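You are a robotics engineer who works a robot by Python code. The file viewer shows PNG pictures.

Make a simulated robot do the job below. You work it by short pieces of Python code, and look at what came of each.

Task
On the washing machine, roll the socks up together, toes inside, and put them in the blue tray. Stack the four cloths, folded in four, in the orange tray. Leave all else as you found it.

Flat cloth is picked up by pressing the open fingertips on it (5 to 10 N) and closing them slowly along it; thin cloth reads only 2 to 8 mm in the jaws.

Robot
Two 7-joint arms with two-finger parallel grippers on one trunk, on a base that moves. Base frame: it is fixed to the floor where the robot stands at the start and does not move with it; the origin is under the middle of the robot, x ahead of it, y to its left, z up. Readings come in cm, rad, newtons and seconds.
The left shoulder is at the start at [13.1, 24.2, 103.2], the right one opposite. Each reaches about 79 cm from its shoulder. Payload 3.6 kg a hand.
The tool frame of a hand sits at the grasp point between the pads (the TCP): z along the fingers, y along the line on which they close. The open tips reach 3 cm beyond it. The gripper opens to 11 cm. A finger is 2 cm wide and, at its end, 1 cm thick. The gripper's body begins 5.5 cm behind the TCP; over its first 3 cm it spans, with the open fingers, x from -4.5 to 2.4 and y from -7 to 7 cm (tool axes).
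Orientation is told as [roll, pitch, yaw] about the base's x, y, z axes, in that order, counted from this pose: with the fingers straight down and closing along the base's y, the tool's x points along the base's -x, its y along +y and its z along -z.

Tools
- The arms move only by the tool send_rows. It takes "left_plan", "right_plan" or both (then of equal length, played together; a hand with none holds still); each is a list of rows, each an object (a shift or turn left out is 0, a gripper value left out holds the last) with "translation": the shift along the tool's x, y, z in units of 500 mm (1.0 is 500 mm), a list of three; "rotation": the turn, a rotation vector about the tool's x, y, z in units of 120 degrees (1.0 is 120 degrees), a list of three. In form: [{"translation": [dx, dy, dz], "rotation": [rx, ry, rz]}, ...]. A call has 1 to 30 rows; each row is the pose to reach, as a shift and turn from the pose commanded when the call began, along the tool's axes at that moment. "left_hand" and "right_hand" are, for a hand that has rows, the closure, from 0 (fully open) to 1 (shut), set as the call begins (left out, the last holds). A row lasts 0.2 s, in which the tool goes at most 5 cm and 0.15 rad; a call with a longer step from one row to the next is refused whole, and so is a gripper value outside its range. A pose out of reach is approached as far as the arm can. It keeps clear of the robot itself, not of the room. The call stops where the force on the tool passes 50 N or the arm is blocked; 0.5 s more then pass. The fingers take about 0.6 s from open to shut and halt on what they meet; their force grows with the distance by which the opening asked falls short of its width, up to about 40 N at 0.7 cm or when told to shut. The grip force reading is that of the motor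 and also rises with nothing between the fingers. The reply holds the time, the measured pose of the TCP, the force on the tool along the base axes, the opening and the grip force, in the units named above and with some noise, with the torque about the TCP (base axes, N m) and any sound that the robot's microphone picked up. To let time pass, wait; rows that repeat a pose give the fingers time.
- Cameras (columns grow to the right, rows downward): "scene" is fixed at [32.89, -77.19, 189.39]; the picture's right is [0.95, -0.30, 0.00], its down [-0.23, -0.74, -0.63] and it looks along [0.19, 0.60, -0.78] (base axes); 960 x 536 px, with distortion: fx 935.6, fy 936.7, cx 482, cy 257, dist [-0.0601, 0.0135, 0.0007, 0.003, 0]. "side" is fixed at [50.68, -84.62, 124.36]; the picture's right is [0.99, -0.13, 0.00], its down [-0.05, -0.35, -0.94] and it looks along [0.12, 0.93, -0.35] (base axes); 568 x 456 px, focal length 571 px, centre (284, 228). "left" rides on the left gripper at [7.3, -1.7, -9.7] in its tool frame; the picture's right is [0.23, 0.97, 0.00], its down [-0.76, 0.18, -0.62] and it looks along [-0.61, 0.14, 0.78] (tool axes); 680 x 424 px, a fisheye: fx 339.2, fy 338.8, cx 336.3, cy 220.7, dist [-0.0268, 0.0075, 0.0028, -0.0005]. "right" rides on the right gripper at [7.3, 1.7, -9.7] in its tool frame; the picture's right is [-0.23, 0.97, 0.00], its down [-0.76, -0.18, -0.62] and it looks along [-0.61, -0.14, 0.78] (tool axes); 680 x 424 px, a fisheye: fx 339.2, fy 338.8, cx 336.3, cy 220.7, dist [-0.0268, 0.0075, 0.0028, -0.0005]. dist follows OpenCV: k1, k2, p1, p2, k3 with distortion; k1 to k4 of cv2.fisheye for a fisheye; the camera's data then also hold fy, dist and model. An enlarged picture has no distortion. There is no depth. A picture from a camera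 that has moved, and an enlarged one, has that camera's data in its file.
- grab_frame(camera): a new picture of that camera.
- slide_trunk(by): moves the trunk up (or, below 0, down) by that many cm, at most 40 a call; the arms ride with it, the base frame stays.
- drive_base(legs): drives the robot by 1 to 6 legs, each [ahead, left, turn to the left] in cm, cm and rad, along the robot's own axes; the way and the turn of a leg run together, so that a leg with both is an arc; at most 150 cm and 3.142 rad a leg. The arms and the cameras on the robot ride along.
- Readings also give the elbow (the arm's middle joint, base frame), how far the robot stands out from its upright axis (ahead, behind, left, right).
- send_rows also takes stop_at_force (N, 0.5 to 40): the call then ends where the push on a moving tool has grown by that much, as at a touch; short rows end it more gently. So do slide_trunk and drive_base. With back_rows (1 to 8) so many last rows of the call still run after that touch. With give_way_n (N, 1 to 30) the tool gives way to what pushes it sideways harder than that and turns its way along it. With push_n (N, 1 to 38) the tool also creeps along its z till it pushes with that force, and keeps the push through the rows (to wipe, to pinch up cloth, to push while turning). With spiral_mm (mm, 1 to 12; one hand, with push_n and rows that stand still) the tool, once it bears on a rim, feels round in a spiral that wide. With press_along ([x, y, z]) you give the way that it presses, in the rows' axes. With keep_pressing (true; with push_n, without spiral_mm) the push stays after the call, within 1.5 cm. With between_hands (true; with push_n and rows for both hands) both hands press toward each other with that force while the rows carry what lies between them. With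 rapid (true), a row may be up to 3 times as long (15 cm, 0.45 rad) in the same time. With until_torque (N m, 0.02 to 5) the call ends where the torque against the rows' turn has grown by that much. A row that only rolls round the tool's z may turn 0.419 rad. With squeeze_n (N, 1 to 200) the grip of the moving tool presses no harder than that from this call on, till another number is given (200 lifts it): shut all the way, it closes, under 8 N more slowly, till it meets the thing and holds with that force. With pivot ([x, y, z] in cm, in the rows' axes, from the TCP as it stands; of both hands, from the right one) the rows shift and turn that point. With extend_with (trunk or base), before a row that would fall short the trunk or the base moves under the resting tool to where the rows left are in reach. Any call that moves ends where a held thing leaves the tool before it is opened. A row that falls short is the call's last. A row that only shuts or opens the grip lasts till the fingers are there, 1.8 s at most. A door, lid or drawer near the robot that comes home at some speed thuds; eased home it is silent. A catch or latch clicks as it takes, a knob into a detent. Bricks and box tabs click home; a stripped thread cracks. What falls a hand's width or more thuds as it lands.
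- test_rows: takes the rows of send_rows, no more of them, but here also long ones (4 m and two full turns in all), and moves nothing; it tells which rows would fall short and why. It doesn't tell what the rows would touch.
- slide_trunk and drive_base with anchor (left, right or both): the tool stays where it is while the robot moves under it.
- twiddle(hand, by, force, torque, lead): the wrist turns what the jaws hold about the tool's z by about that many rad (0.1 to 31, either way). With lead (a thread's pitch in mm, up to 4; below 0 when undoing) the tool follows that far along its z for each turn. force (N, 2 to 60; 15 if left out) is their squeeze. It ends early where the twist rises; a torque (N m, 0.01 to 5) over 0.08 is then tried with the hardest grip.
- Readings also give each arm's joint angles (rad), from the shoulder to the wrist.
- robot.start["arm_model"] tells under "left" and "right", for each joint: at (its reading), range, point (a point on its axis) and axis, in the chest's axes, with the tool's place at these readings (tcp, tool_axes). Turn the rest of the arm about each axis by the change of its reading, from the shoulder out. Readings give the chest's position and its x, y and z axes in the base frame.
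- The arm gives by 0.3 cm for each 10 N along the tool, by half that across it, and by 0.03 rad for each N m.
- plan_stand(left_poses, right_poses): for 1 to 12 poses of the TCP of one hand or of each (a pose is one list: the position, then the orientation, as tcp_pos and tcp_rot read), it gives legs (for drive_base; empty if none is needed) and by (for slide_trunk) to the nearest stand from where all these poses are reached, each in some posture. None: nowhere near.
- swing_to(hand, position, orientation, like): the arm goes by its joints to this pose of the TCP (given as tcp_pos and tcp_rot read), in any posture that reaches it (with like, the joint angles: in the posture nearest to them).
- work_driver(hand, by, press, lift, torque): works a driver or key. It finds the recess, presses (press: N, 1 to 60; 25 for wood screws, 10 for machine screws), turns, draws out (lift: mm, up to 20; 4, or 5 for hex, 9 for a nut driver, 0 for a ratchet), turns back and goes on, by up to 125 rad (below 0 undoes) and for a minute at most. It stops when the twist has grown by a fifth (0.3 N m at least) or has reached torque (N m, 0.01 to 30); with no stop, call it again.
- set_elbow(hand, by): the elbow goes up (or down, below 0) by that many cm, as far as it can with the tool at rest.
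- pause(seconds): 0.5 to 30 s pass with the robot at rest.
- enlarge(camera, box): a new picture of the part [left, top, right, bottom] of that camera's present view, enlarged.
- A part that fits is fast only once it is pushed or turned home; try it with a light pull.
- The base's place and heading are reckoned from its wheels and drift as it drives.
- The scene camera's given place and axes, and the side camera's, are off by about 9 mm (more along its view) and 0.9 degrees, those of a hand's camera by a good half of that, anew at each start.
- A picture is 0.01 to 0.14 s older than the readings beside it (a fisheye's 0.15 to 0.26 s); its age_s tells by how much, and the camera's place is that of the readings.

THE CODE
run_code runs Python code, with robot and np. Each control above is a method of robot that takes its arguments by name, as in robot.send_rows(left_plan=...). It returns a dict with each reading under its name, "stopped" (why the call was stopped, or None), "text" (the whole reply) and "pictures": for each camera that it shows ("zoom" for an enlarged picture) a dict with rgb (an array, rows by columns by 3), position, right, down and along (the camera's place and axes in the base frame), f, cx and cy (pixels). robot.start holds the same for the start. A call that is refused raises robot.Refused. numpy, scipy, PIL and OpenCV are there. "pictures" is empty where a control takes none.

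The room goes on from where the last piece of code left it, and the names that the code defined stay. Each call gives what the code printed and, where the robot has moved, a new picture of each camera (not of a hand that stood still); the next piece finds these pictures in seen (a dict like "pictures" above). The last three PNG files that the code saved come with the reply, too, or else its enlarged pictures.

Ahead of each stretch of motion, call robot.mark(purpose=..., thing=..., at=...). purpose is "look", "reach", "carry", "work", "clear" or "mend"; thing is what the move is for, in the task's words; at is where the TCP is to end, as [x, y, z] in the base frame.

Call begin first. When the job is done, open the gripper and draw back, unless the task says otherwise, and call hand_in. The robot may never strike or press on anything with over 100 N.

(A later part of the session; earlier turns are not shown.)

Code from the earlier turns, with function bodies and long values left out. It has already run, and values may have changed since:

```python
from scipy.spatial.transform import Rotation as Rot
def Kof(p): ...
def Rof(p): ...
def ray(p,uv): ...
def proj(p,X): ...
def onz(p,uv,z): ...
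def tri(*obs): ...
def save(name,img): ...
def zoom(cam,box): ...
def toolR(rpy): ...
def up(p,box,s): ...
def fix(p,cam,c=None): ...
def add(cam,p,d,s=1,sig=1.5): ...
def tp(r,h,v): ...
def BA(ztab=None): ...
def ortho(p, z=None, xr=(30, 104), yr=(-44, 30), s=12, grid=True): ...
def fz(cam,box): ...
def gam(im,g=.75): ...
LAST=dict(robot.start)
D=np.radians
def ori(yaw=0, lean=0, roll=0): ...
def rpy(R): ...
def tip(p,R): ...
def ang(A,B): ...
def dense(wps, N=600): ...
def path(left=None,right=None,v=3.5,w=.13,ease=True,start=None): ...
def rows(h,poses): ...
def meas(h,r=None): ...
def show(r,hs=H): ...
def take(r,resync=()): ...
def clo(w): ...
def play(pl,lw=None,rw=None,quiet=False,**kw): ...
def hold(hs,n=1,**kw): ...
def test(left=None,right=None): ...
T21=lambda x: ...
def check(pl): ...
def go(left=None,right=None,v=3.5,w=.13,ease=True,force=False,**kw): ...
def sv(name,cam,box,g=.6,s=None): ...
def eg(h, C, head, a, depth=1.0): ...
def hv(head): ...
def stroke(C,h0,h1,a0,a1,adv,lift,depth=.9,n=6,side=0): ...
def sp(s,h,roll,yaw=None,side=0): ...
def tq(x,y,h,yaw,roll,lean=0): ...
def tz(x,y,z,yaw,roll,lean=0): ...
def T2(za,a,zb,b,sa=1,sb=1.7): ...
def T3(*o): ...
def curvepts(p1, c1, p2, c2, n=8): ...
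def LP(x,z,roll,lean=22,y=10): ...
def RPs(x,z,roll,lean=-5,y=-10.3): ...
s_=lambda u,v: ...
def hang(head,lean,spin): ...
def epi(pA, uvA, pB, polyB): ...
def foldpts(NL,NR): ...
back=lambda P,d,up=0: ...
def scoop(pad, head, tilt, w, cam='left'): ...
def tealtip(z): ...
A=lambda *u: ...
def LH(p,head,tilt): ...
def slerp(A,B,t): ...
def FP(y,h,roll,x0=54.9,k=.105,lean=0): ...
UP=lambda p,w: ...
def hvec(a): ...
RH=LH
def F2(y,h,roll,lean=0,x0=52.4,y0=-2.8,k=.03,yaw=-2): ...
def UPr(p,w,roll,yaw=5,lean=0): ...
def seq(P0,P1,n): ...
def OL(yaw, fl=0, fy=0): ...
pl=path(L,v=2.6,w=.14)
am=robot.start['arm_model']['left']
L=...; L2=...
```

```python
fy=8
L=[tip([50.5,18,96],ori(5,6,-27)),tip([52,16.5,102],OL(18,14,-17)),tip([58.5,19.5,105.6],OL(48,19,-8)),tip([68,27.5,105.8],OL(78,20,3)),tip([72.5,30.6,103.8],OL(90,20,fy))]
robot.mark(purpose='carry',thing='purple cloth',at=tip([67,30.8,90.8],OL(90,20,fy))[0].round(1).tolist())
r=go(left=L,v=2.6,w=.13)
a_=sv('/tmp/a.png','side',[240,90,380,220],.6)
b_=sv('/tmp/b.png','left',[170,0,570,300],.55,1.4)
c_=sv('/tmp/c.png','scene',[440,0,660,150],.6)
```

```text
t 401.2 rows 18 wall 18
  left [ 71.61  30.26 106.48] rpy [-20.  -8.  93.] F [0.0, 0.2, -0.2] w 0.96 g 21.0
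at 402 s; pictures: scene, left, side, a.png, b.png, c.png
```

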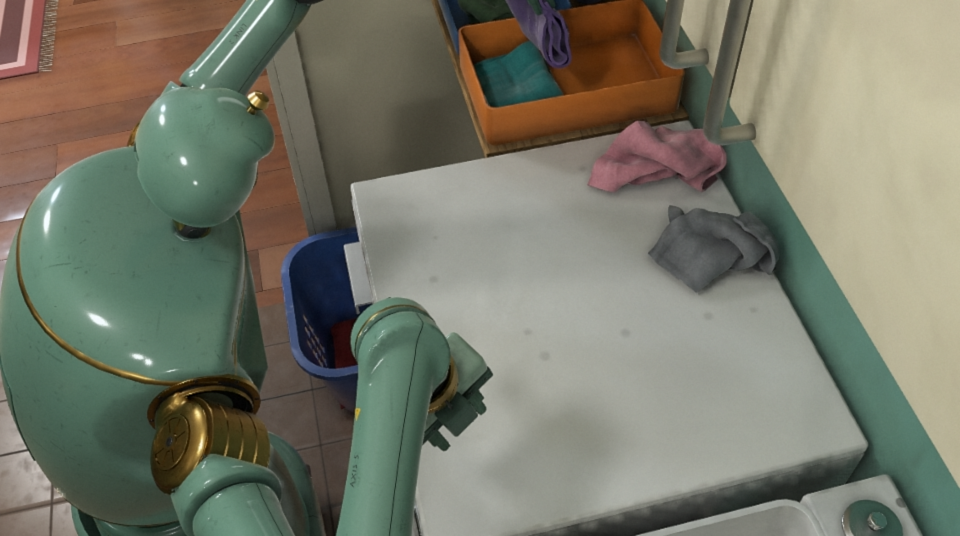

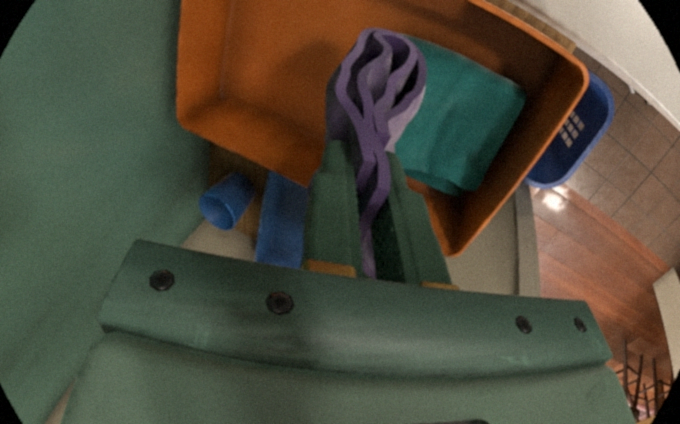

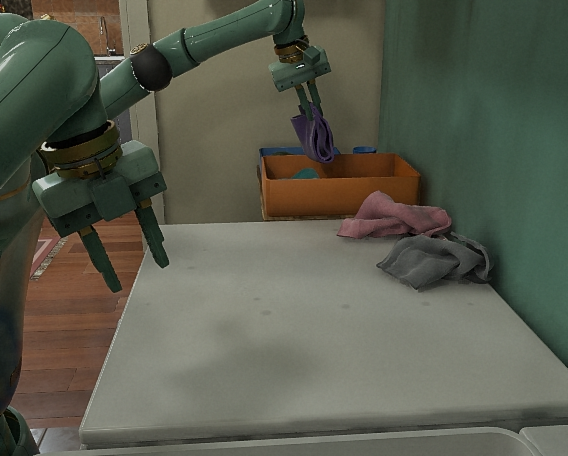

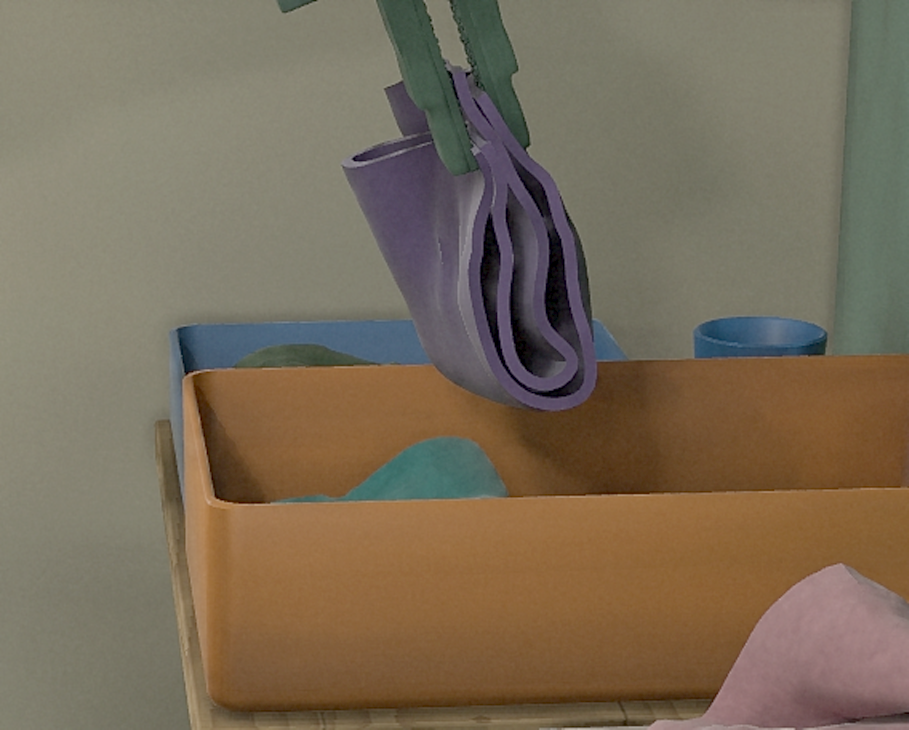

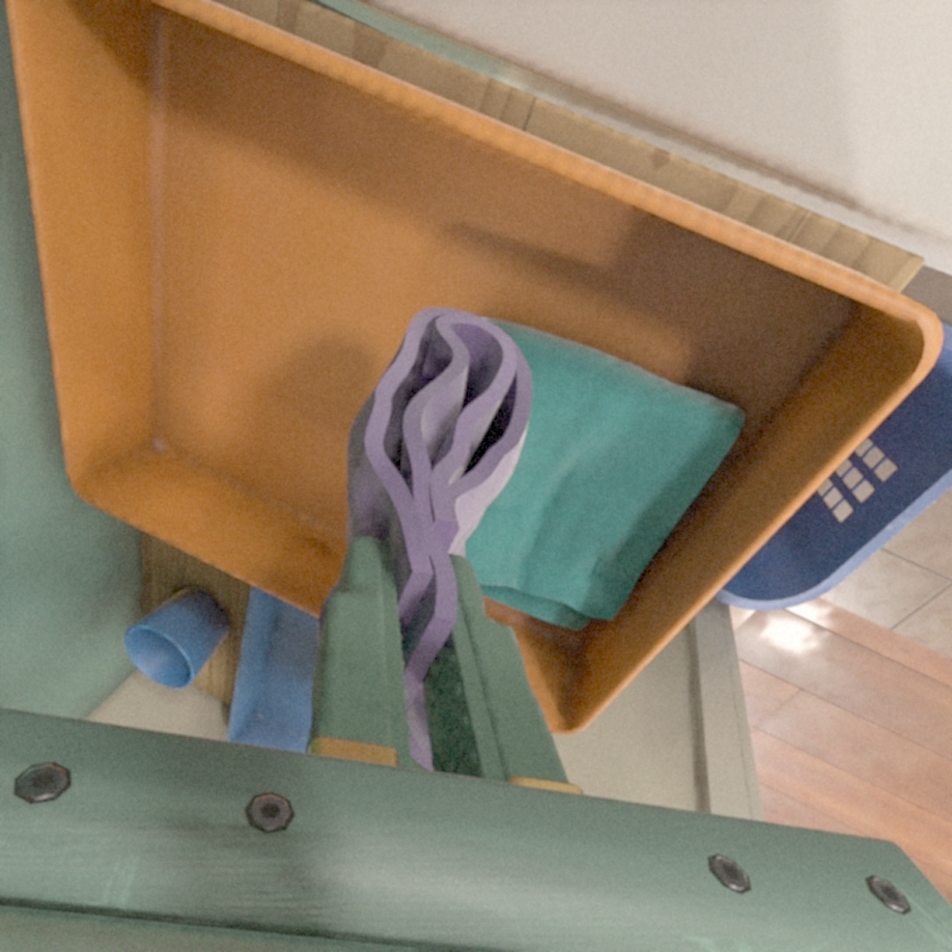

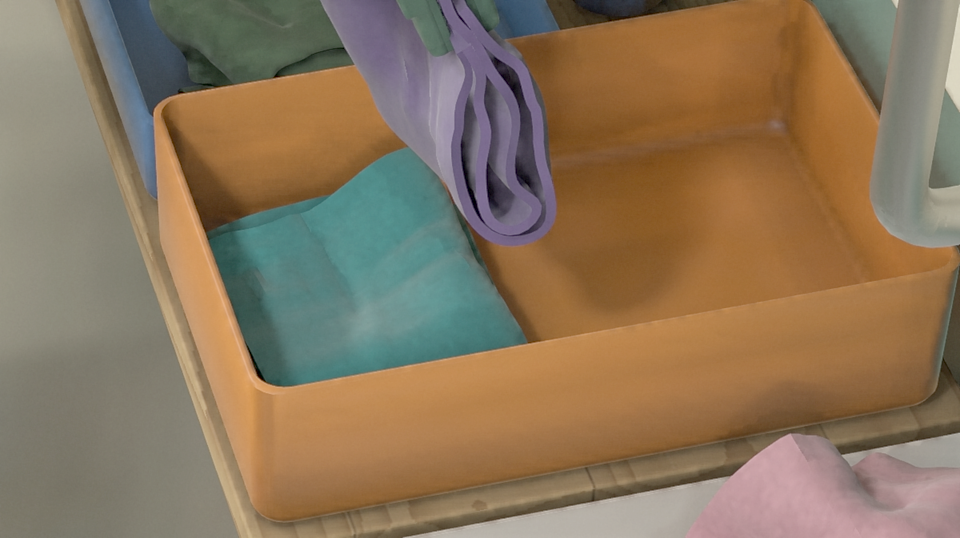

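```python
s1=1.6;s2=1.4
print('bottom',tri((a_,(555/s1,410/s1)),(c_,(515,245)),(b_,(462/s2,310/s2))))
print('teal NR',onz(b_,(745/s2,415/s2),87),'NL',onz(b_,(610/s2,620/s2),86.5),'FR',onz(b_,(495/s2,322/s2),87.3))
print('teal top',tri((a_,(450/s1,438/s1)),(c_,(405,150))))
print('rim near', onz(b_,(900/s2,385/s2),92.3),onz(b_,(600/s2,700/s2),92.3),'right',onz(b_,(700/s2,222/s2),92.3))
print('rim corner',tri((a_,(218/s1,500/s1)),(c_,(263,386)),(b_,(928/s2,322/s2))))
print('tube corner', onz(a_,(343/s1,165/s1),101), onz(a_,(343/s1,165/s1),102))
```

```text
bottom (array([74.17, 26.85, 94.48]), array([0.14, 0.66, 0.8 ]))
teal NR [[63.84 28.35 87.  ]] NL [[63.26 39.99 86.5 ]] FR [[74.88 28.29 87.3 ]]
teal top (array([72.49, 39.24, 90.23]), array([0.18, 0.18]))
rim near [[61.89 25.08 92.3 ]] [[62.84 40.85 92.3 ]] right [[69.4  23.09 92.3 ]]
rim corner (array([61.68, 23.82, 92.26]), array([0.41, 0.37, 0.77]))
tube corner [[ 68.2   41.13 101.  ]] [[ 67.45  35.73 102.  ]]
at 402 s; pictures: none, as the robot has not moved
```

```python
L2=[tip([73.4,31.2,100.8],OL(85,20,8)),tip([73.0,31.2,97.8],OL(85,24,8)),tip([70.5,31.1,95.2],OL(86,28,8)),tip([68.1,31.0,92.5],OL(87,25,7)),tip([67.0,31.0,90.2],OL(88,17,6))]
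r=go(left=L2,v=1.8,w=.1)
a_=sv('/tmp/a.png','side',[240,110,380,220],.6)
b_=sv('/tmp/b.png','left',[130,0,570,300],.55,1.4)
c_=sv('/tmp/c.png','scene',[440,0,660,150],.6)
```

```text
t 404.6 rows 11 wall 13
  left [66.2  30.65 93.03] rpy [-17.  -6.  90.] F [0.0, -0.2, 0.6] w 0.96 g 20.7
at 405 s; pictures: scene, left, side, a.png, b.png, c.png
```

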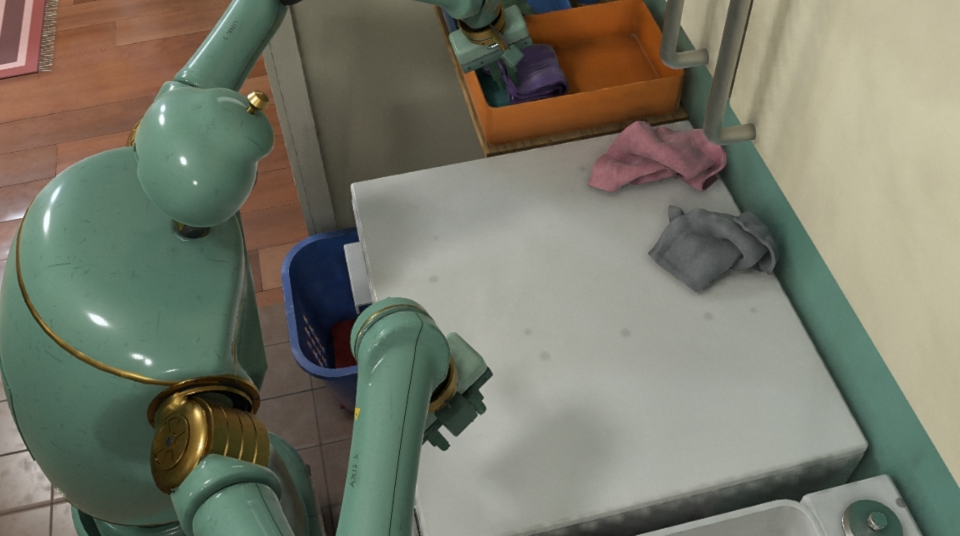

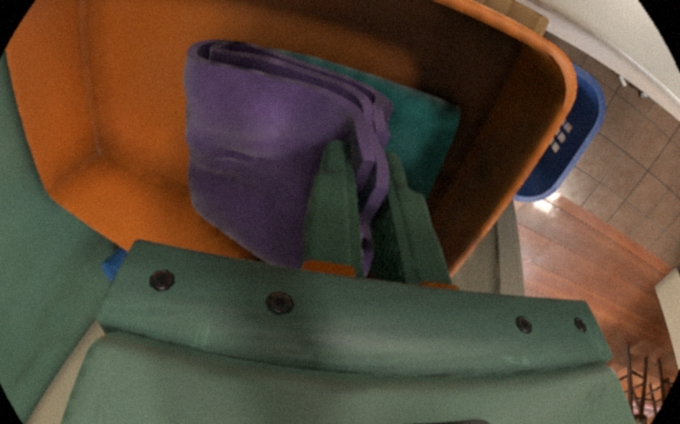

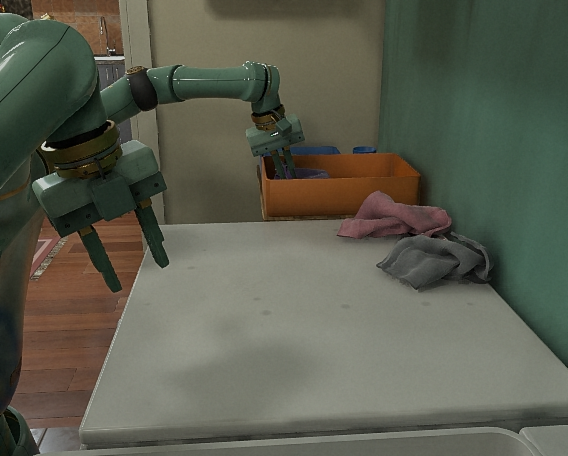

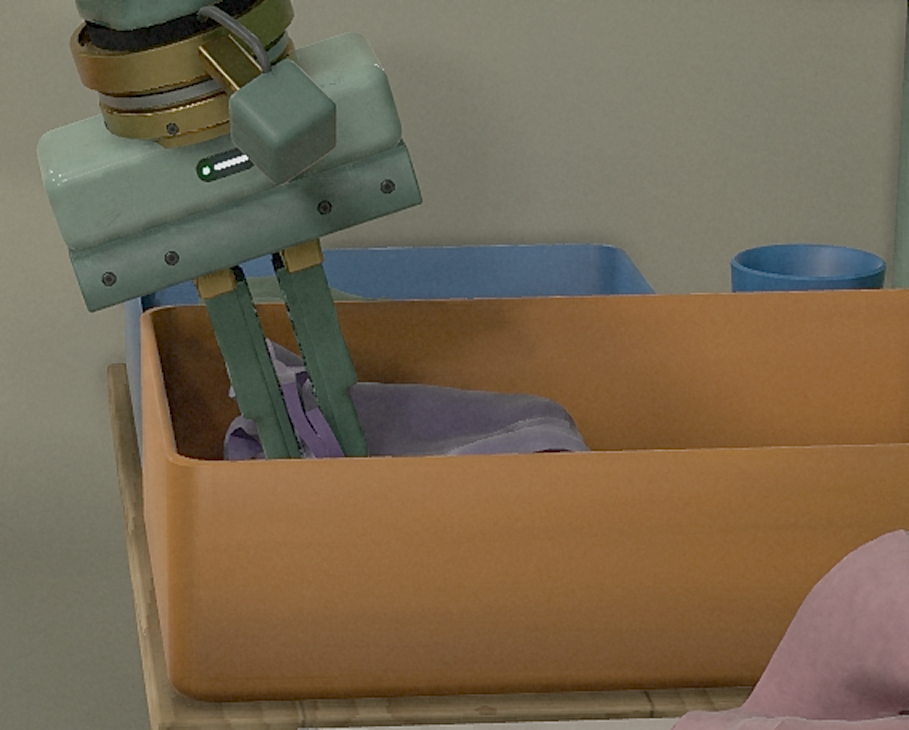

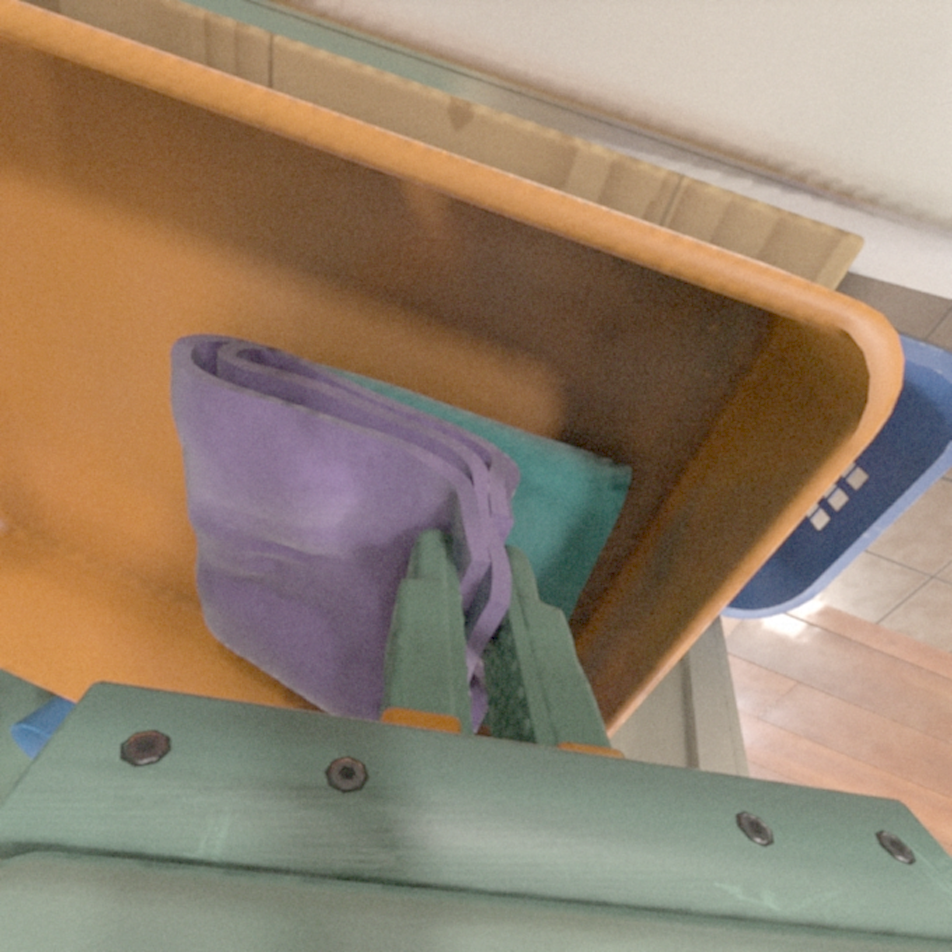

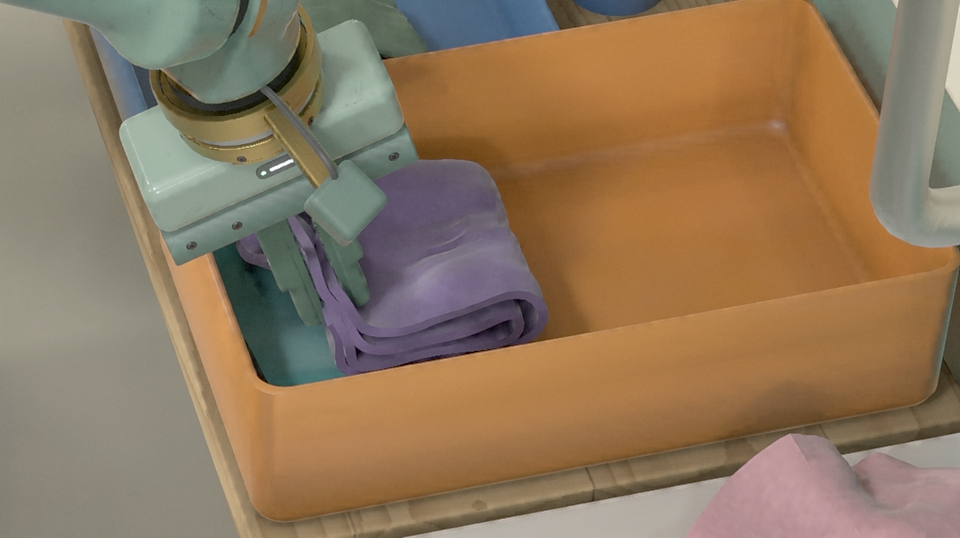

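```python
R_=OL(88,17,6)
robot.mark(purpose='clear',thing='purple cloth',at=tip([64.5,30,98],R_)[0].round(1).tolist())
r=play({'left':[tip([66.8,31.0,90.6],R_),tip([66.3,30.9,91.8],R_)]},lw=3.3,squeeze_n=200)
r=go(left=[tip([65.2,30.6,95],R_),tip([64.5,29.5,98.5],OL(84,17,4))],v=2.2)
a_=sv('/tmp/a.png','side',[240,110,380,220],.6)
b_=sv('/tmp/b.png','left',[130,0,570,300],.55,1.4)
c_=sv('/tmp/c.png','scene',[440,0,660,150],.6)
```

```text
t 405.5 rows 2 wall 4
  left [65.54 30.57 94.54] rpy [-17.  -6.  90.] F [-0.3, 0.3, 0.4] w 3.25 g 0.1
t 407.1 rows 5 wall 5
  left [ 63.75  29.29 101.35] rpy [-17.  -6.  85.] F [0.1, 0.0, 0.0] w 3.25 g 0.1
at 407 s; pictures: scene, left, side, a.png, b.png, c.png
```

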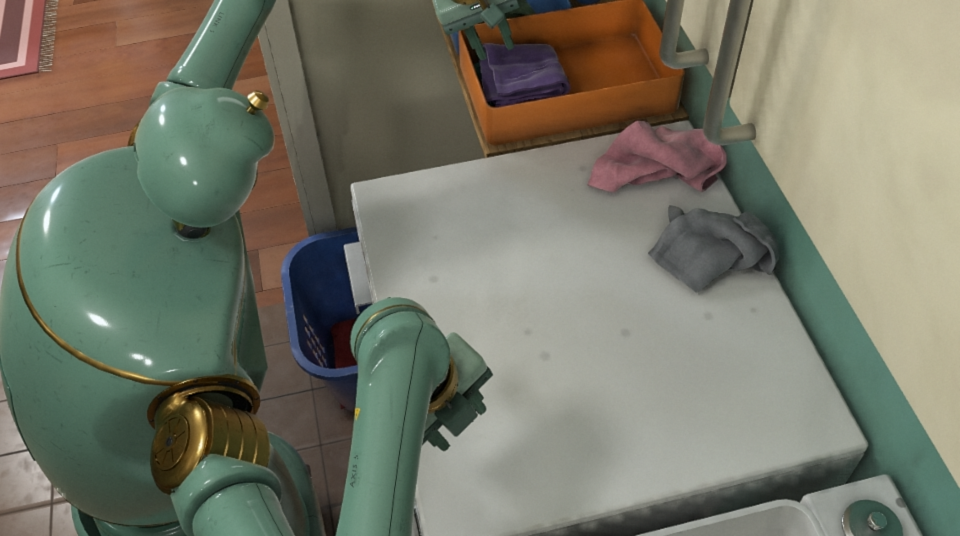

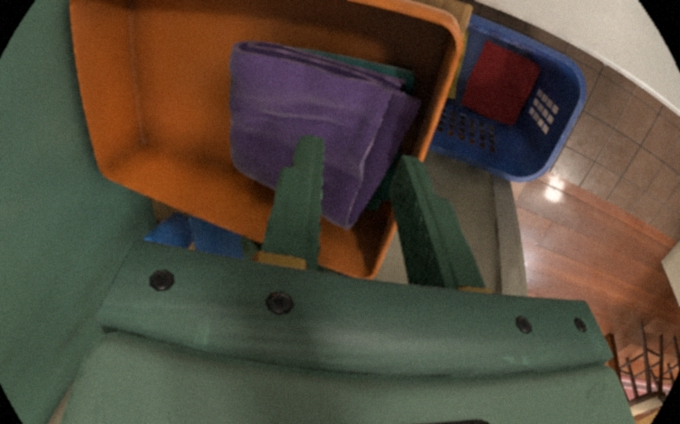

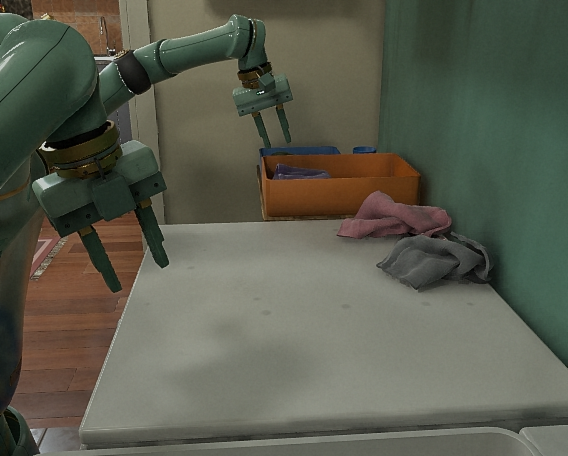

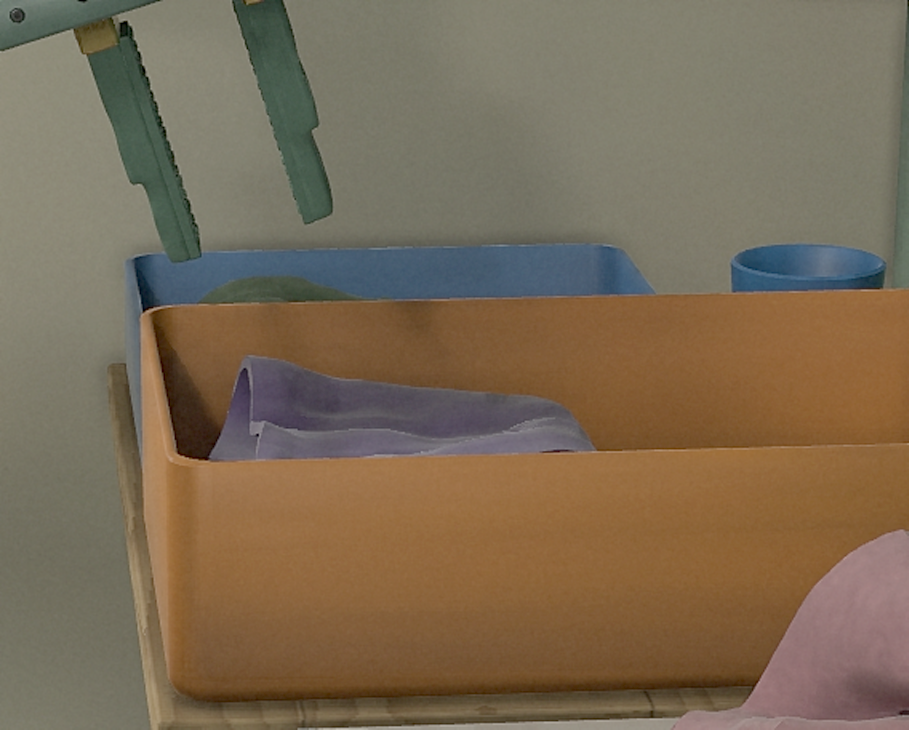

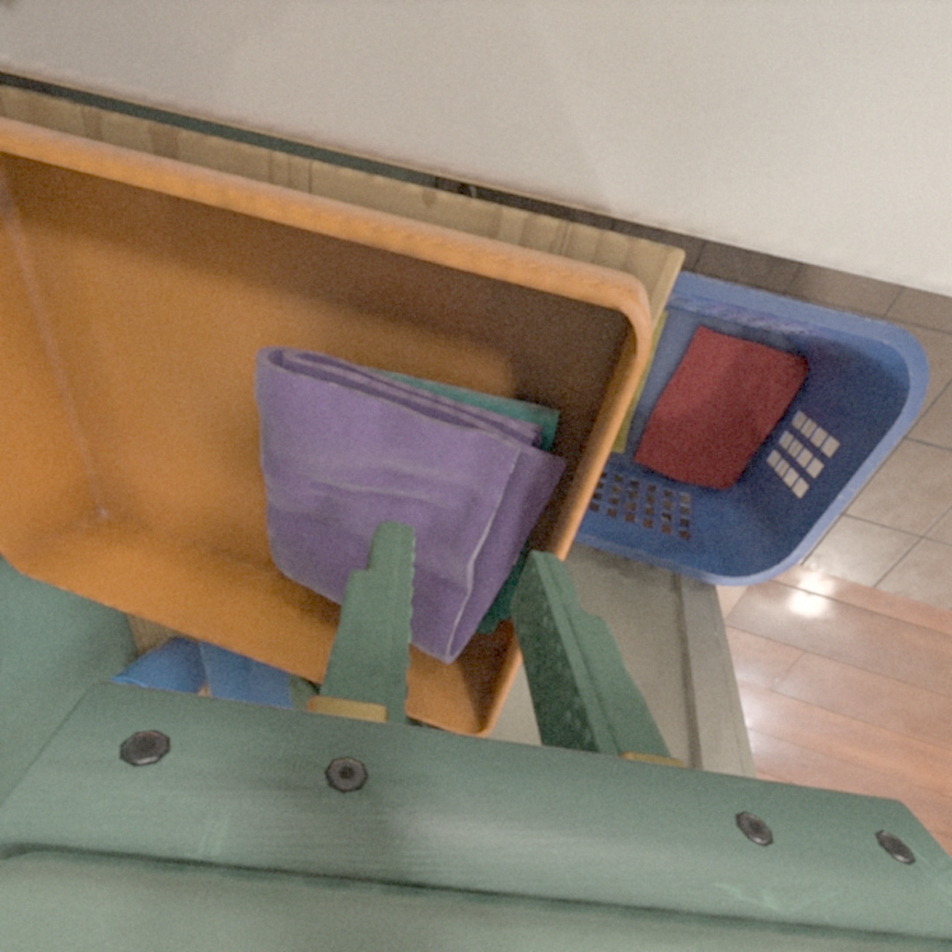

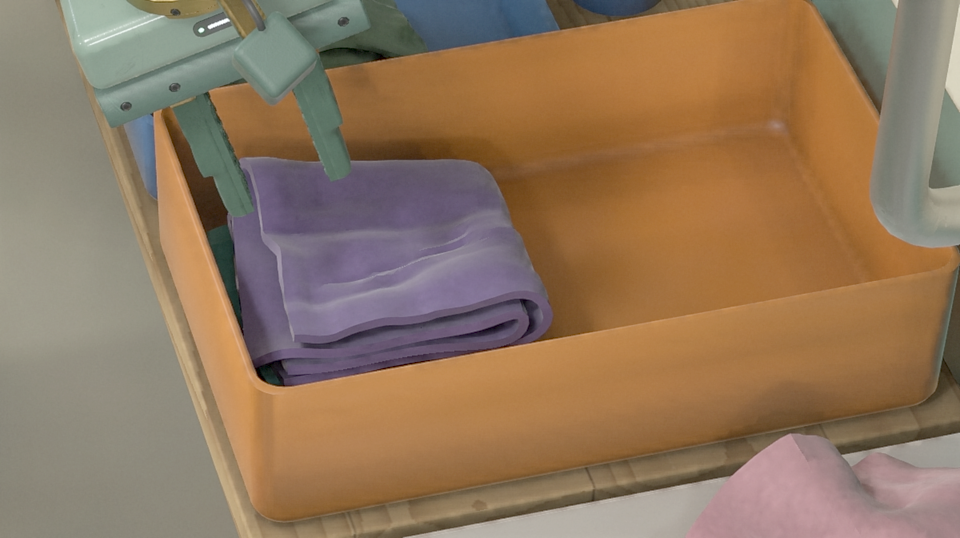

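```python
g1=sv('/tmp/a.png','scene',[715,195,795,285],.55)
g2=sv('/tmp/b.png','side',[438,222,503,292],.5)
g3=sv('/tmp/c.png','scene',[660,110,750,200],.55)
```

```text
at 407 s; pictures: a.png, b.png, c.png
```

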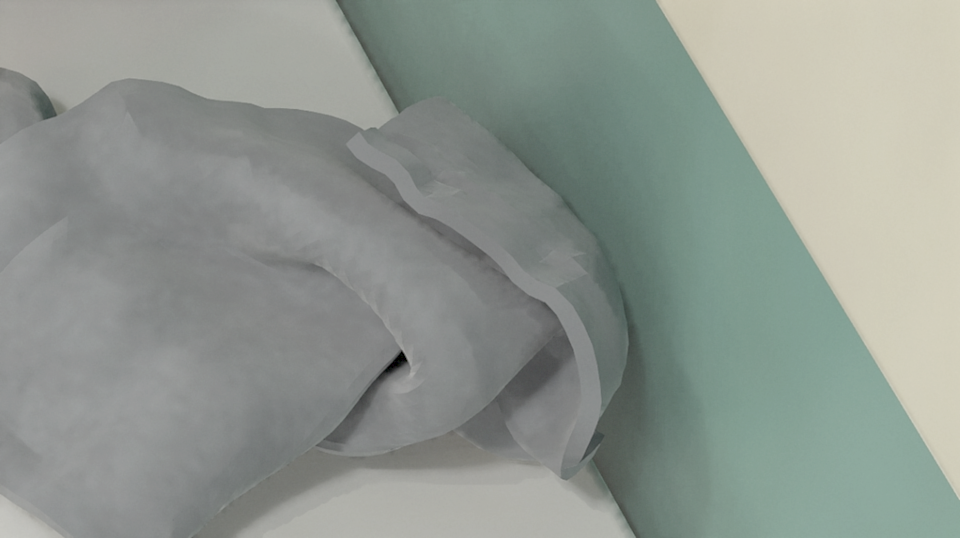

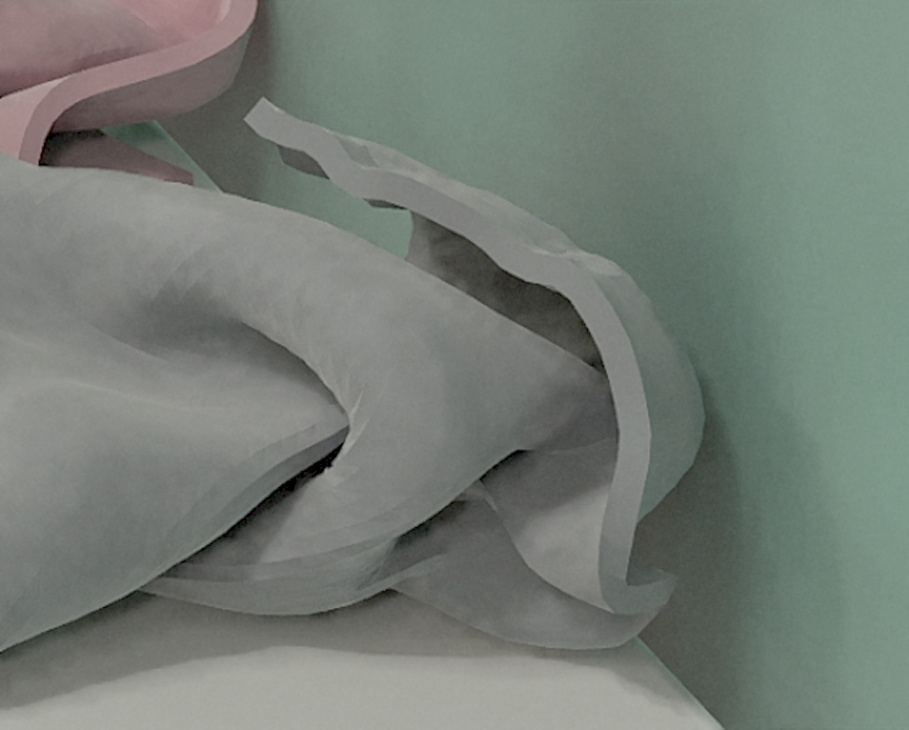

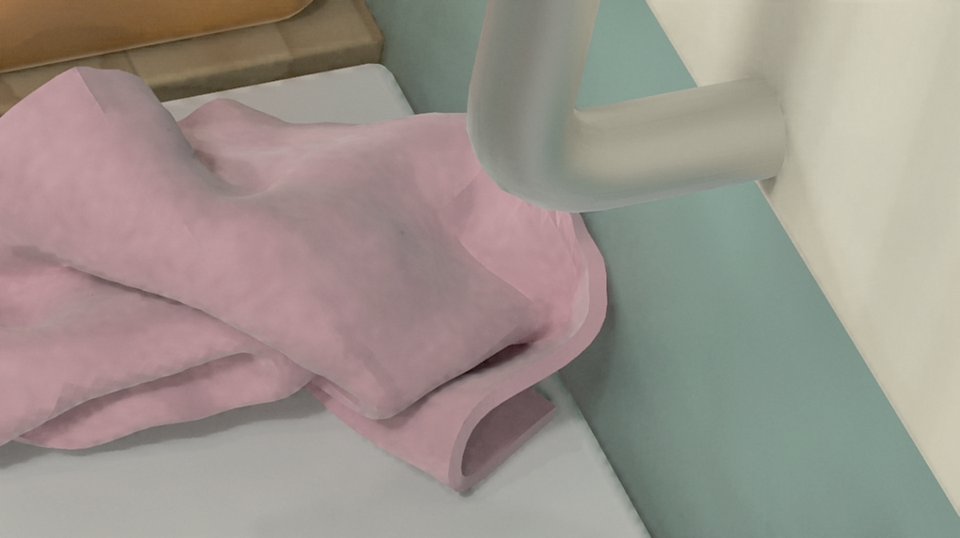

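```python
k=1.6
pts={'corner':((354,138),(254,108)),'h1a':((420,205),(365,183)),'h1b':((550,297),(570,275)),'h1c':((590,410),(635,440)),'h1d':((567,474),(615,600)),'tip2':((602,436),(675,578)),'h2a':((378,130),(295,160)),'h2b':((420,103),(375,203))}
for n,(u,v) in pts.items(): print(n,tri((g1,u),(g2,(v[0]/k,v[1]/k))))
# body under the flap: silhouette in the side view
for v in ((250,200),(330,225),(400,262)):
    for y in (-3,-5):
        o=np.array(g2['position']); d=onz(g2,(v[0]/k,v[1]/k),85)[0]-o; print(v,y,(o+d*(y-o[1])/d[1]).round(1))
```

```text
corner (array([86.99, -6.24, 91.51]), array([0.05, 0.05]))
h1a (array([87.88, -8.14, 91.01]), array([0.02, 0.02]))
h1b (array([ 89.59, -11.28,  90.77]), array([0.03, 0.03]))
h1c (array([ 89.81, -13.4 ,  89.15]), array([0.02, 0.02]))
h1d (array([ 89.91, -13.29,  86.6 ]), array([0.03, 0.03]))
tip2 (array([ 91.25, -12.44,  86.44]), array([0.04, 0.04]))
h2a (array([88.27, -5.23, 90.21]), array([0.12, 0.12]))
h2b (array([90.39, -3.71, 88.76]), array([0.13, 0.13]))
(250, 200) -3 [88.5 -3.  88.6]
(250, 200) -5 [87.6 -5.  89.5]
(330, 225) -3 [89.9 -3.  88.1]
(330, 225) -5 [88.9 -5.  89. ]
(400, 262) -3 [91.1 -3.  87.4]
(400, 262) -5 [90.1 -5.  88.3]
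at 407 s; pictures: none, as the robot has not moved
```

```python
Cg=np.array([87,-6.2,91.5])
Rg=ori(-93,0,62)@Rot.from_euler('z',D(0)).as_matrix()
for sp_ in (-15,15):
    Rt=ori(-93,0,62)@Rot.from_euler('z',D(sp_)).as_matrix(); print(sp_,Rt[:,1],Rt[:,2])
```

```text
-15 [0.47 0.23 0.85] [ 0.88 -0.05 -0.47]
15 [ 0.44 -0.28  0.85] [ 0.88 -0.05 -0.47]
at 407 s; pictures: none, as the robot has not moved
```

```python
Rg=ori(-94,0,62)@Rot.from_euler('z',D(-12)).as_matrix()
Gg=Cg+2.0*Rg[:,2]+0.15*Rg[:,1]+[0,-.2,0]
Pg=tip(Gg,Rg)
R=[RH([56,-21,100],15,32),RH([70,-11,99],4,50),back(Pg,9),back(Pg,5)]
pl=path(None,R,v=4); print(Gg,len(pl['right']),check(path(None,R+[Pg],v=4)))
robot.mark(purpose='reach',thing='gray cloth',at=Pg[0].round(1).tolist())
r=go(right=R,v=4,rw=2.4)
b_=sv('/tmp/b.png','right',[220,30,470,250],.55,1.4)
a_=sv('/tmp/a.png','side',[380,190,510,300],.5)
c_=sv('/tmp/c.png','scene',[660,170,800,290],.55)
```

```text
[88.83 -6.5  90.69] 14 None
t 410.3 rows 14 wall 3
  right [81.81 -5.98 94.33] rpy [ 61. -11. -88.] F [1.5, -0.7, -0.9] w 2.42 g 0.0
at 410 s; pictures: scene, right, side, b.png, a.png, c.png
```

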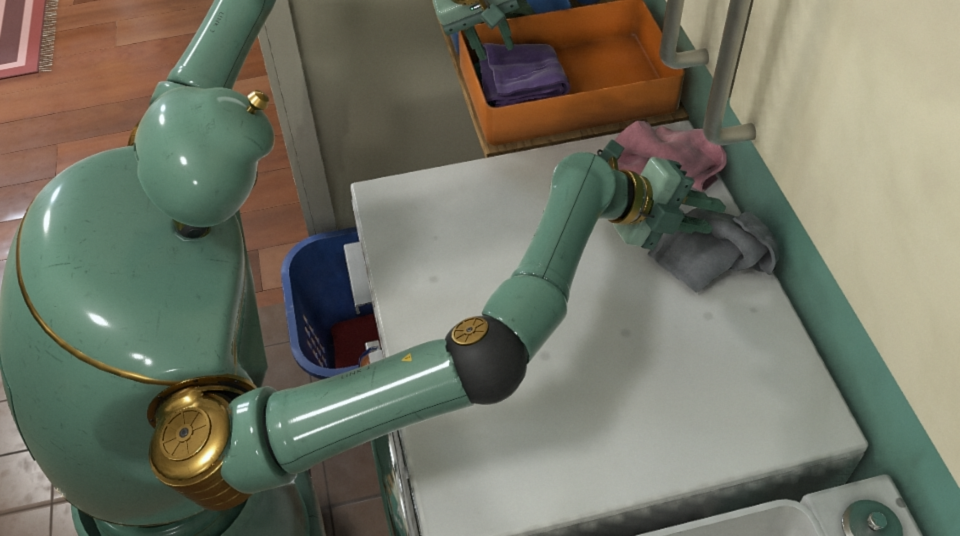

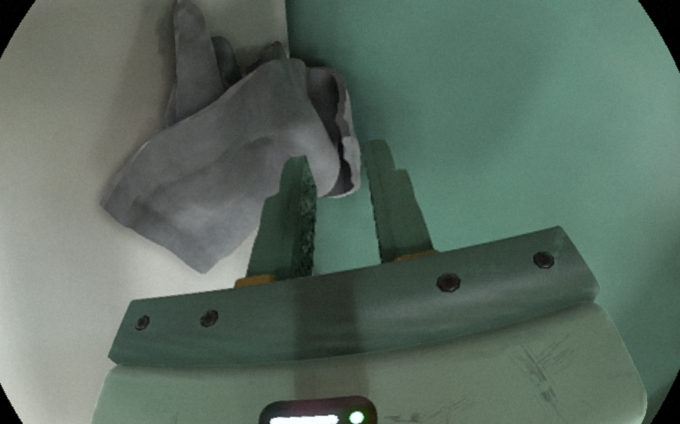

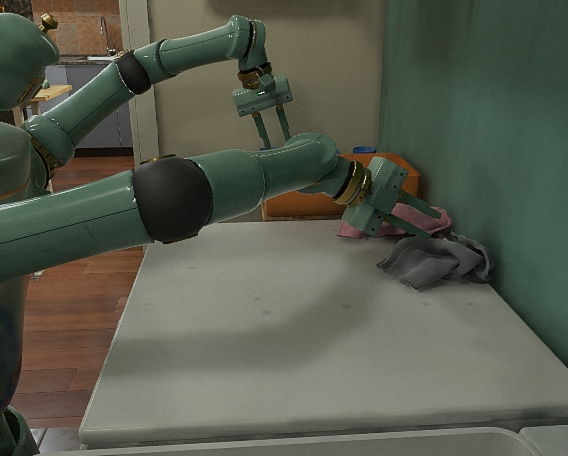

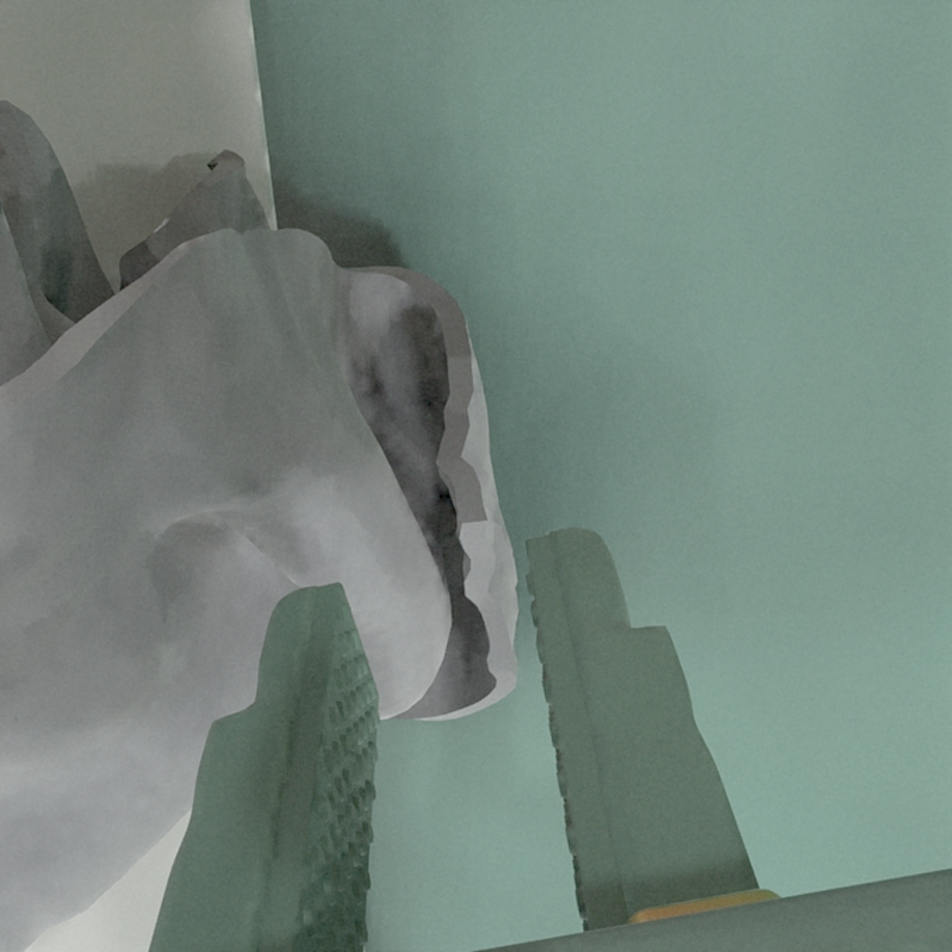

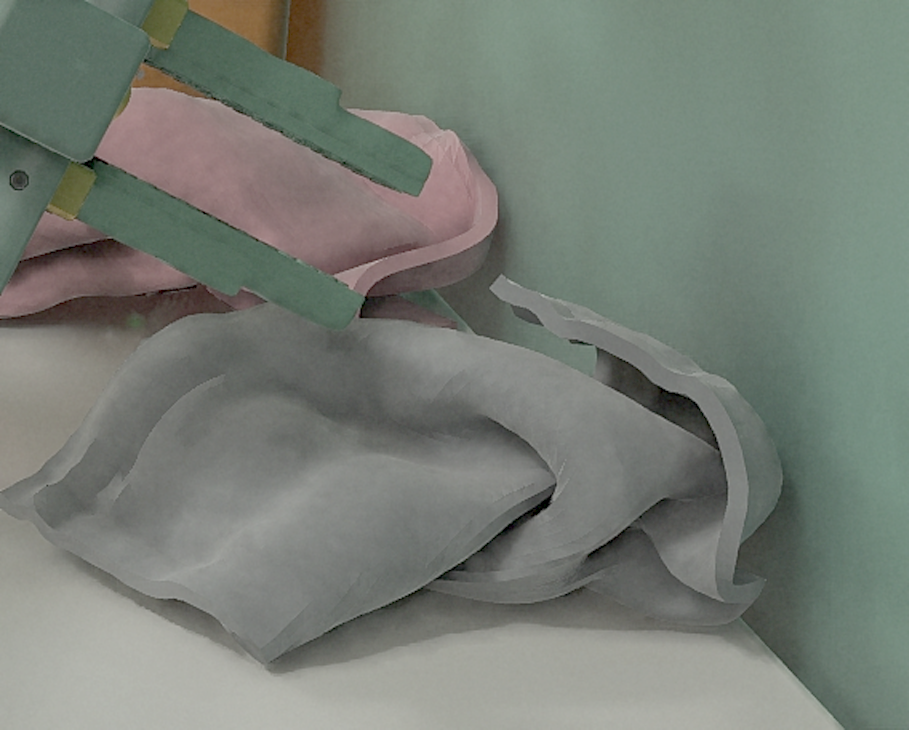

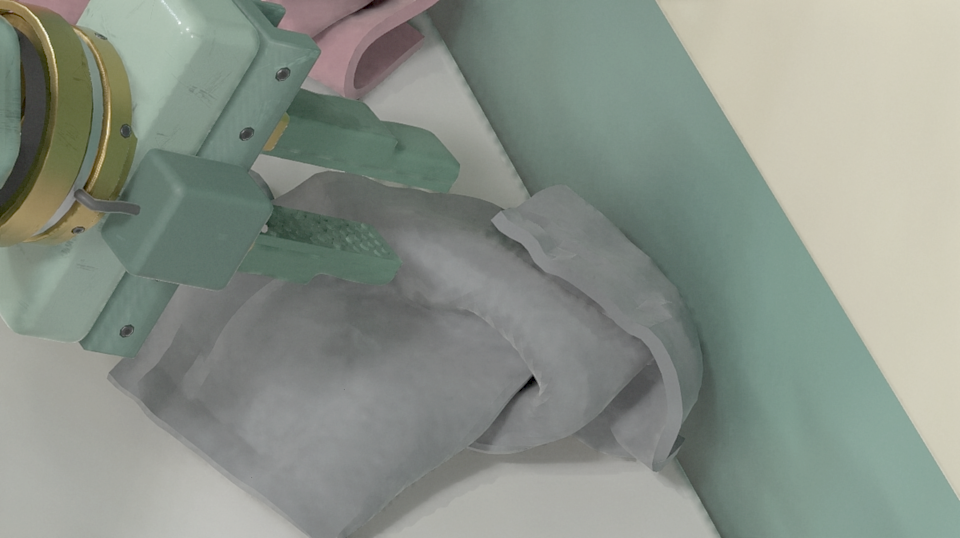

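```python
P0,R0=meas('right'); T0=P0+3*R0[:,2]
c3=tri((b_,(478/1.4,522/1.4)),(a_,(497/1.6,284/1.6)),(c_,(498,215))); print(c3, R0.T@(c3[0]-T0))
# fingertips seen by the fixed cameras (near edge of each pad)
up_=tri((a_,(418/1.6,196/1.6)),(c_,(450,192))); lo_=tri((a_,(364/1.6,297/1.6)),(c_,(401,263)))
print(up_,lo_); m=(up_[0]+lo_[0])/2; print('tips near edge rel',R0.T@(m-T0))
c2=tri((a_,(497/1.6,284/1.6)),(c_,(498,215)))[0]; print('corner rel (fixed cams)',R0.T@(c2-m)+[-1,0,0])
```

```text
(array([87.08, -6.25, 91.65]), array([0.33, 0.25, 0.09])) [0.07 0.15 2.92]
(array([84.67, -6.75, 93.95]), array([0.08, 0.08])) (array([83.35, -7.22, 91.69]), array([0.03, 0.03]))
tips near edge rel [-0.78 -0.43 -0.29]
corner rel (fixed cams) [-0.    0.37  3.32]
at 410 s; pictures: none, as the robot has not moved
```

```python
Pg2=(Pg[0]+.25*Rg[:,2]+.15*Rg[:,1],Rg)
r=go(right=[Pg2],v=2)
r=hold(['right'],3,rw=0,squeeze_n=24)
b_=sv('/tmp/b.png','right',[250,50,450,230],.55,1.4)
a_=sv('/tmp/a.png','side',[400,200,510,300],.5)
```

```text
t 411.6 rows 4 wall 3
  right [86.46 -6.29 91.94] rpy [ 61. -11. -88.] F [1.5, -0.7, -0.9] w 2.42 g 0.0
t 413.4 rows 3 wall 6
  right [86.43 -6.33 92.01] rpy [ 61. -10. -88.] F [1.5, -0.7, -0.9] w 0.28 g 24.6
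at 413 s; pictures: scene, right, side, b.png, a.png
```

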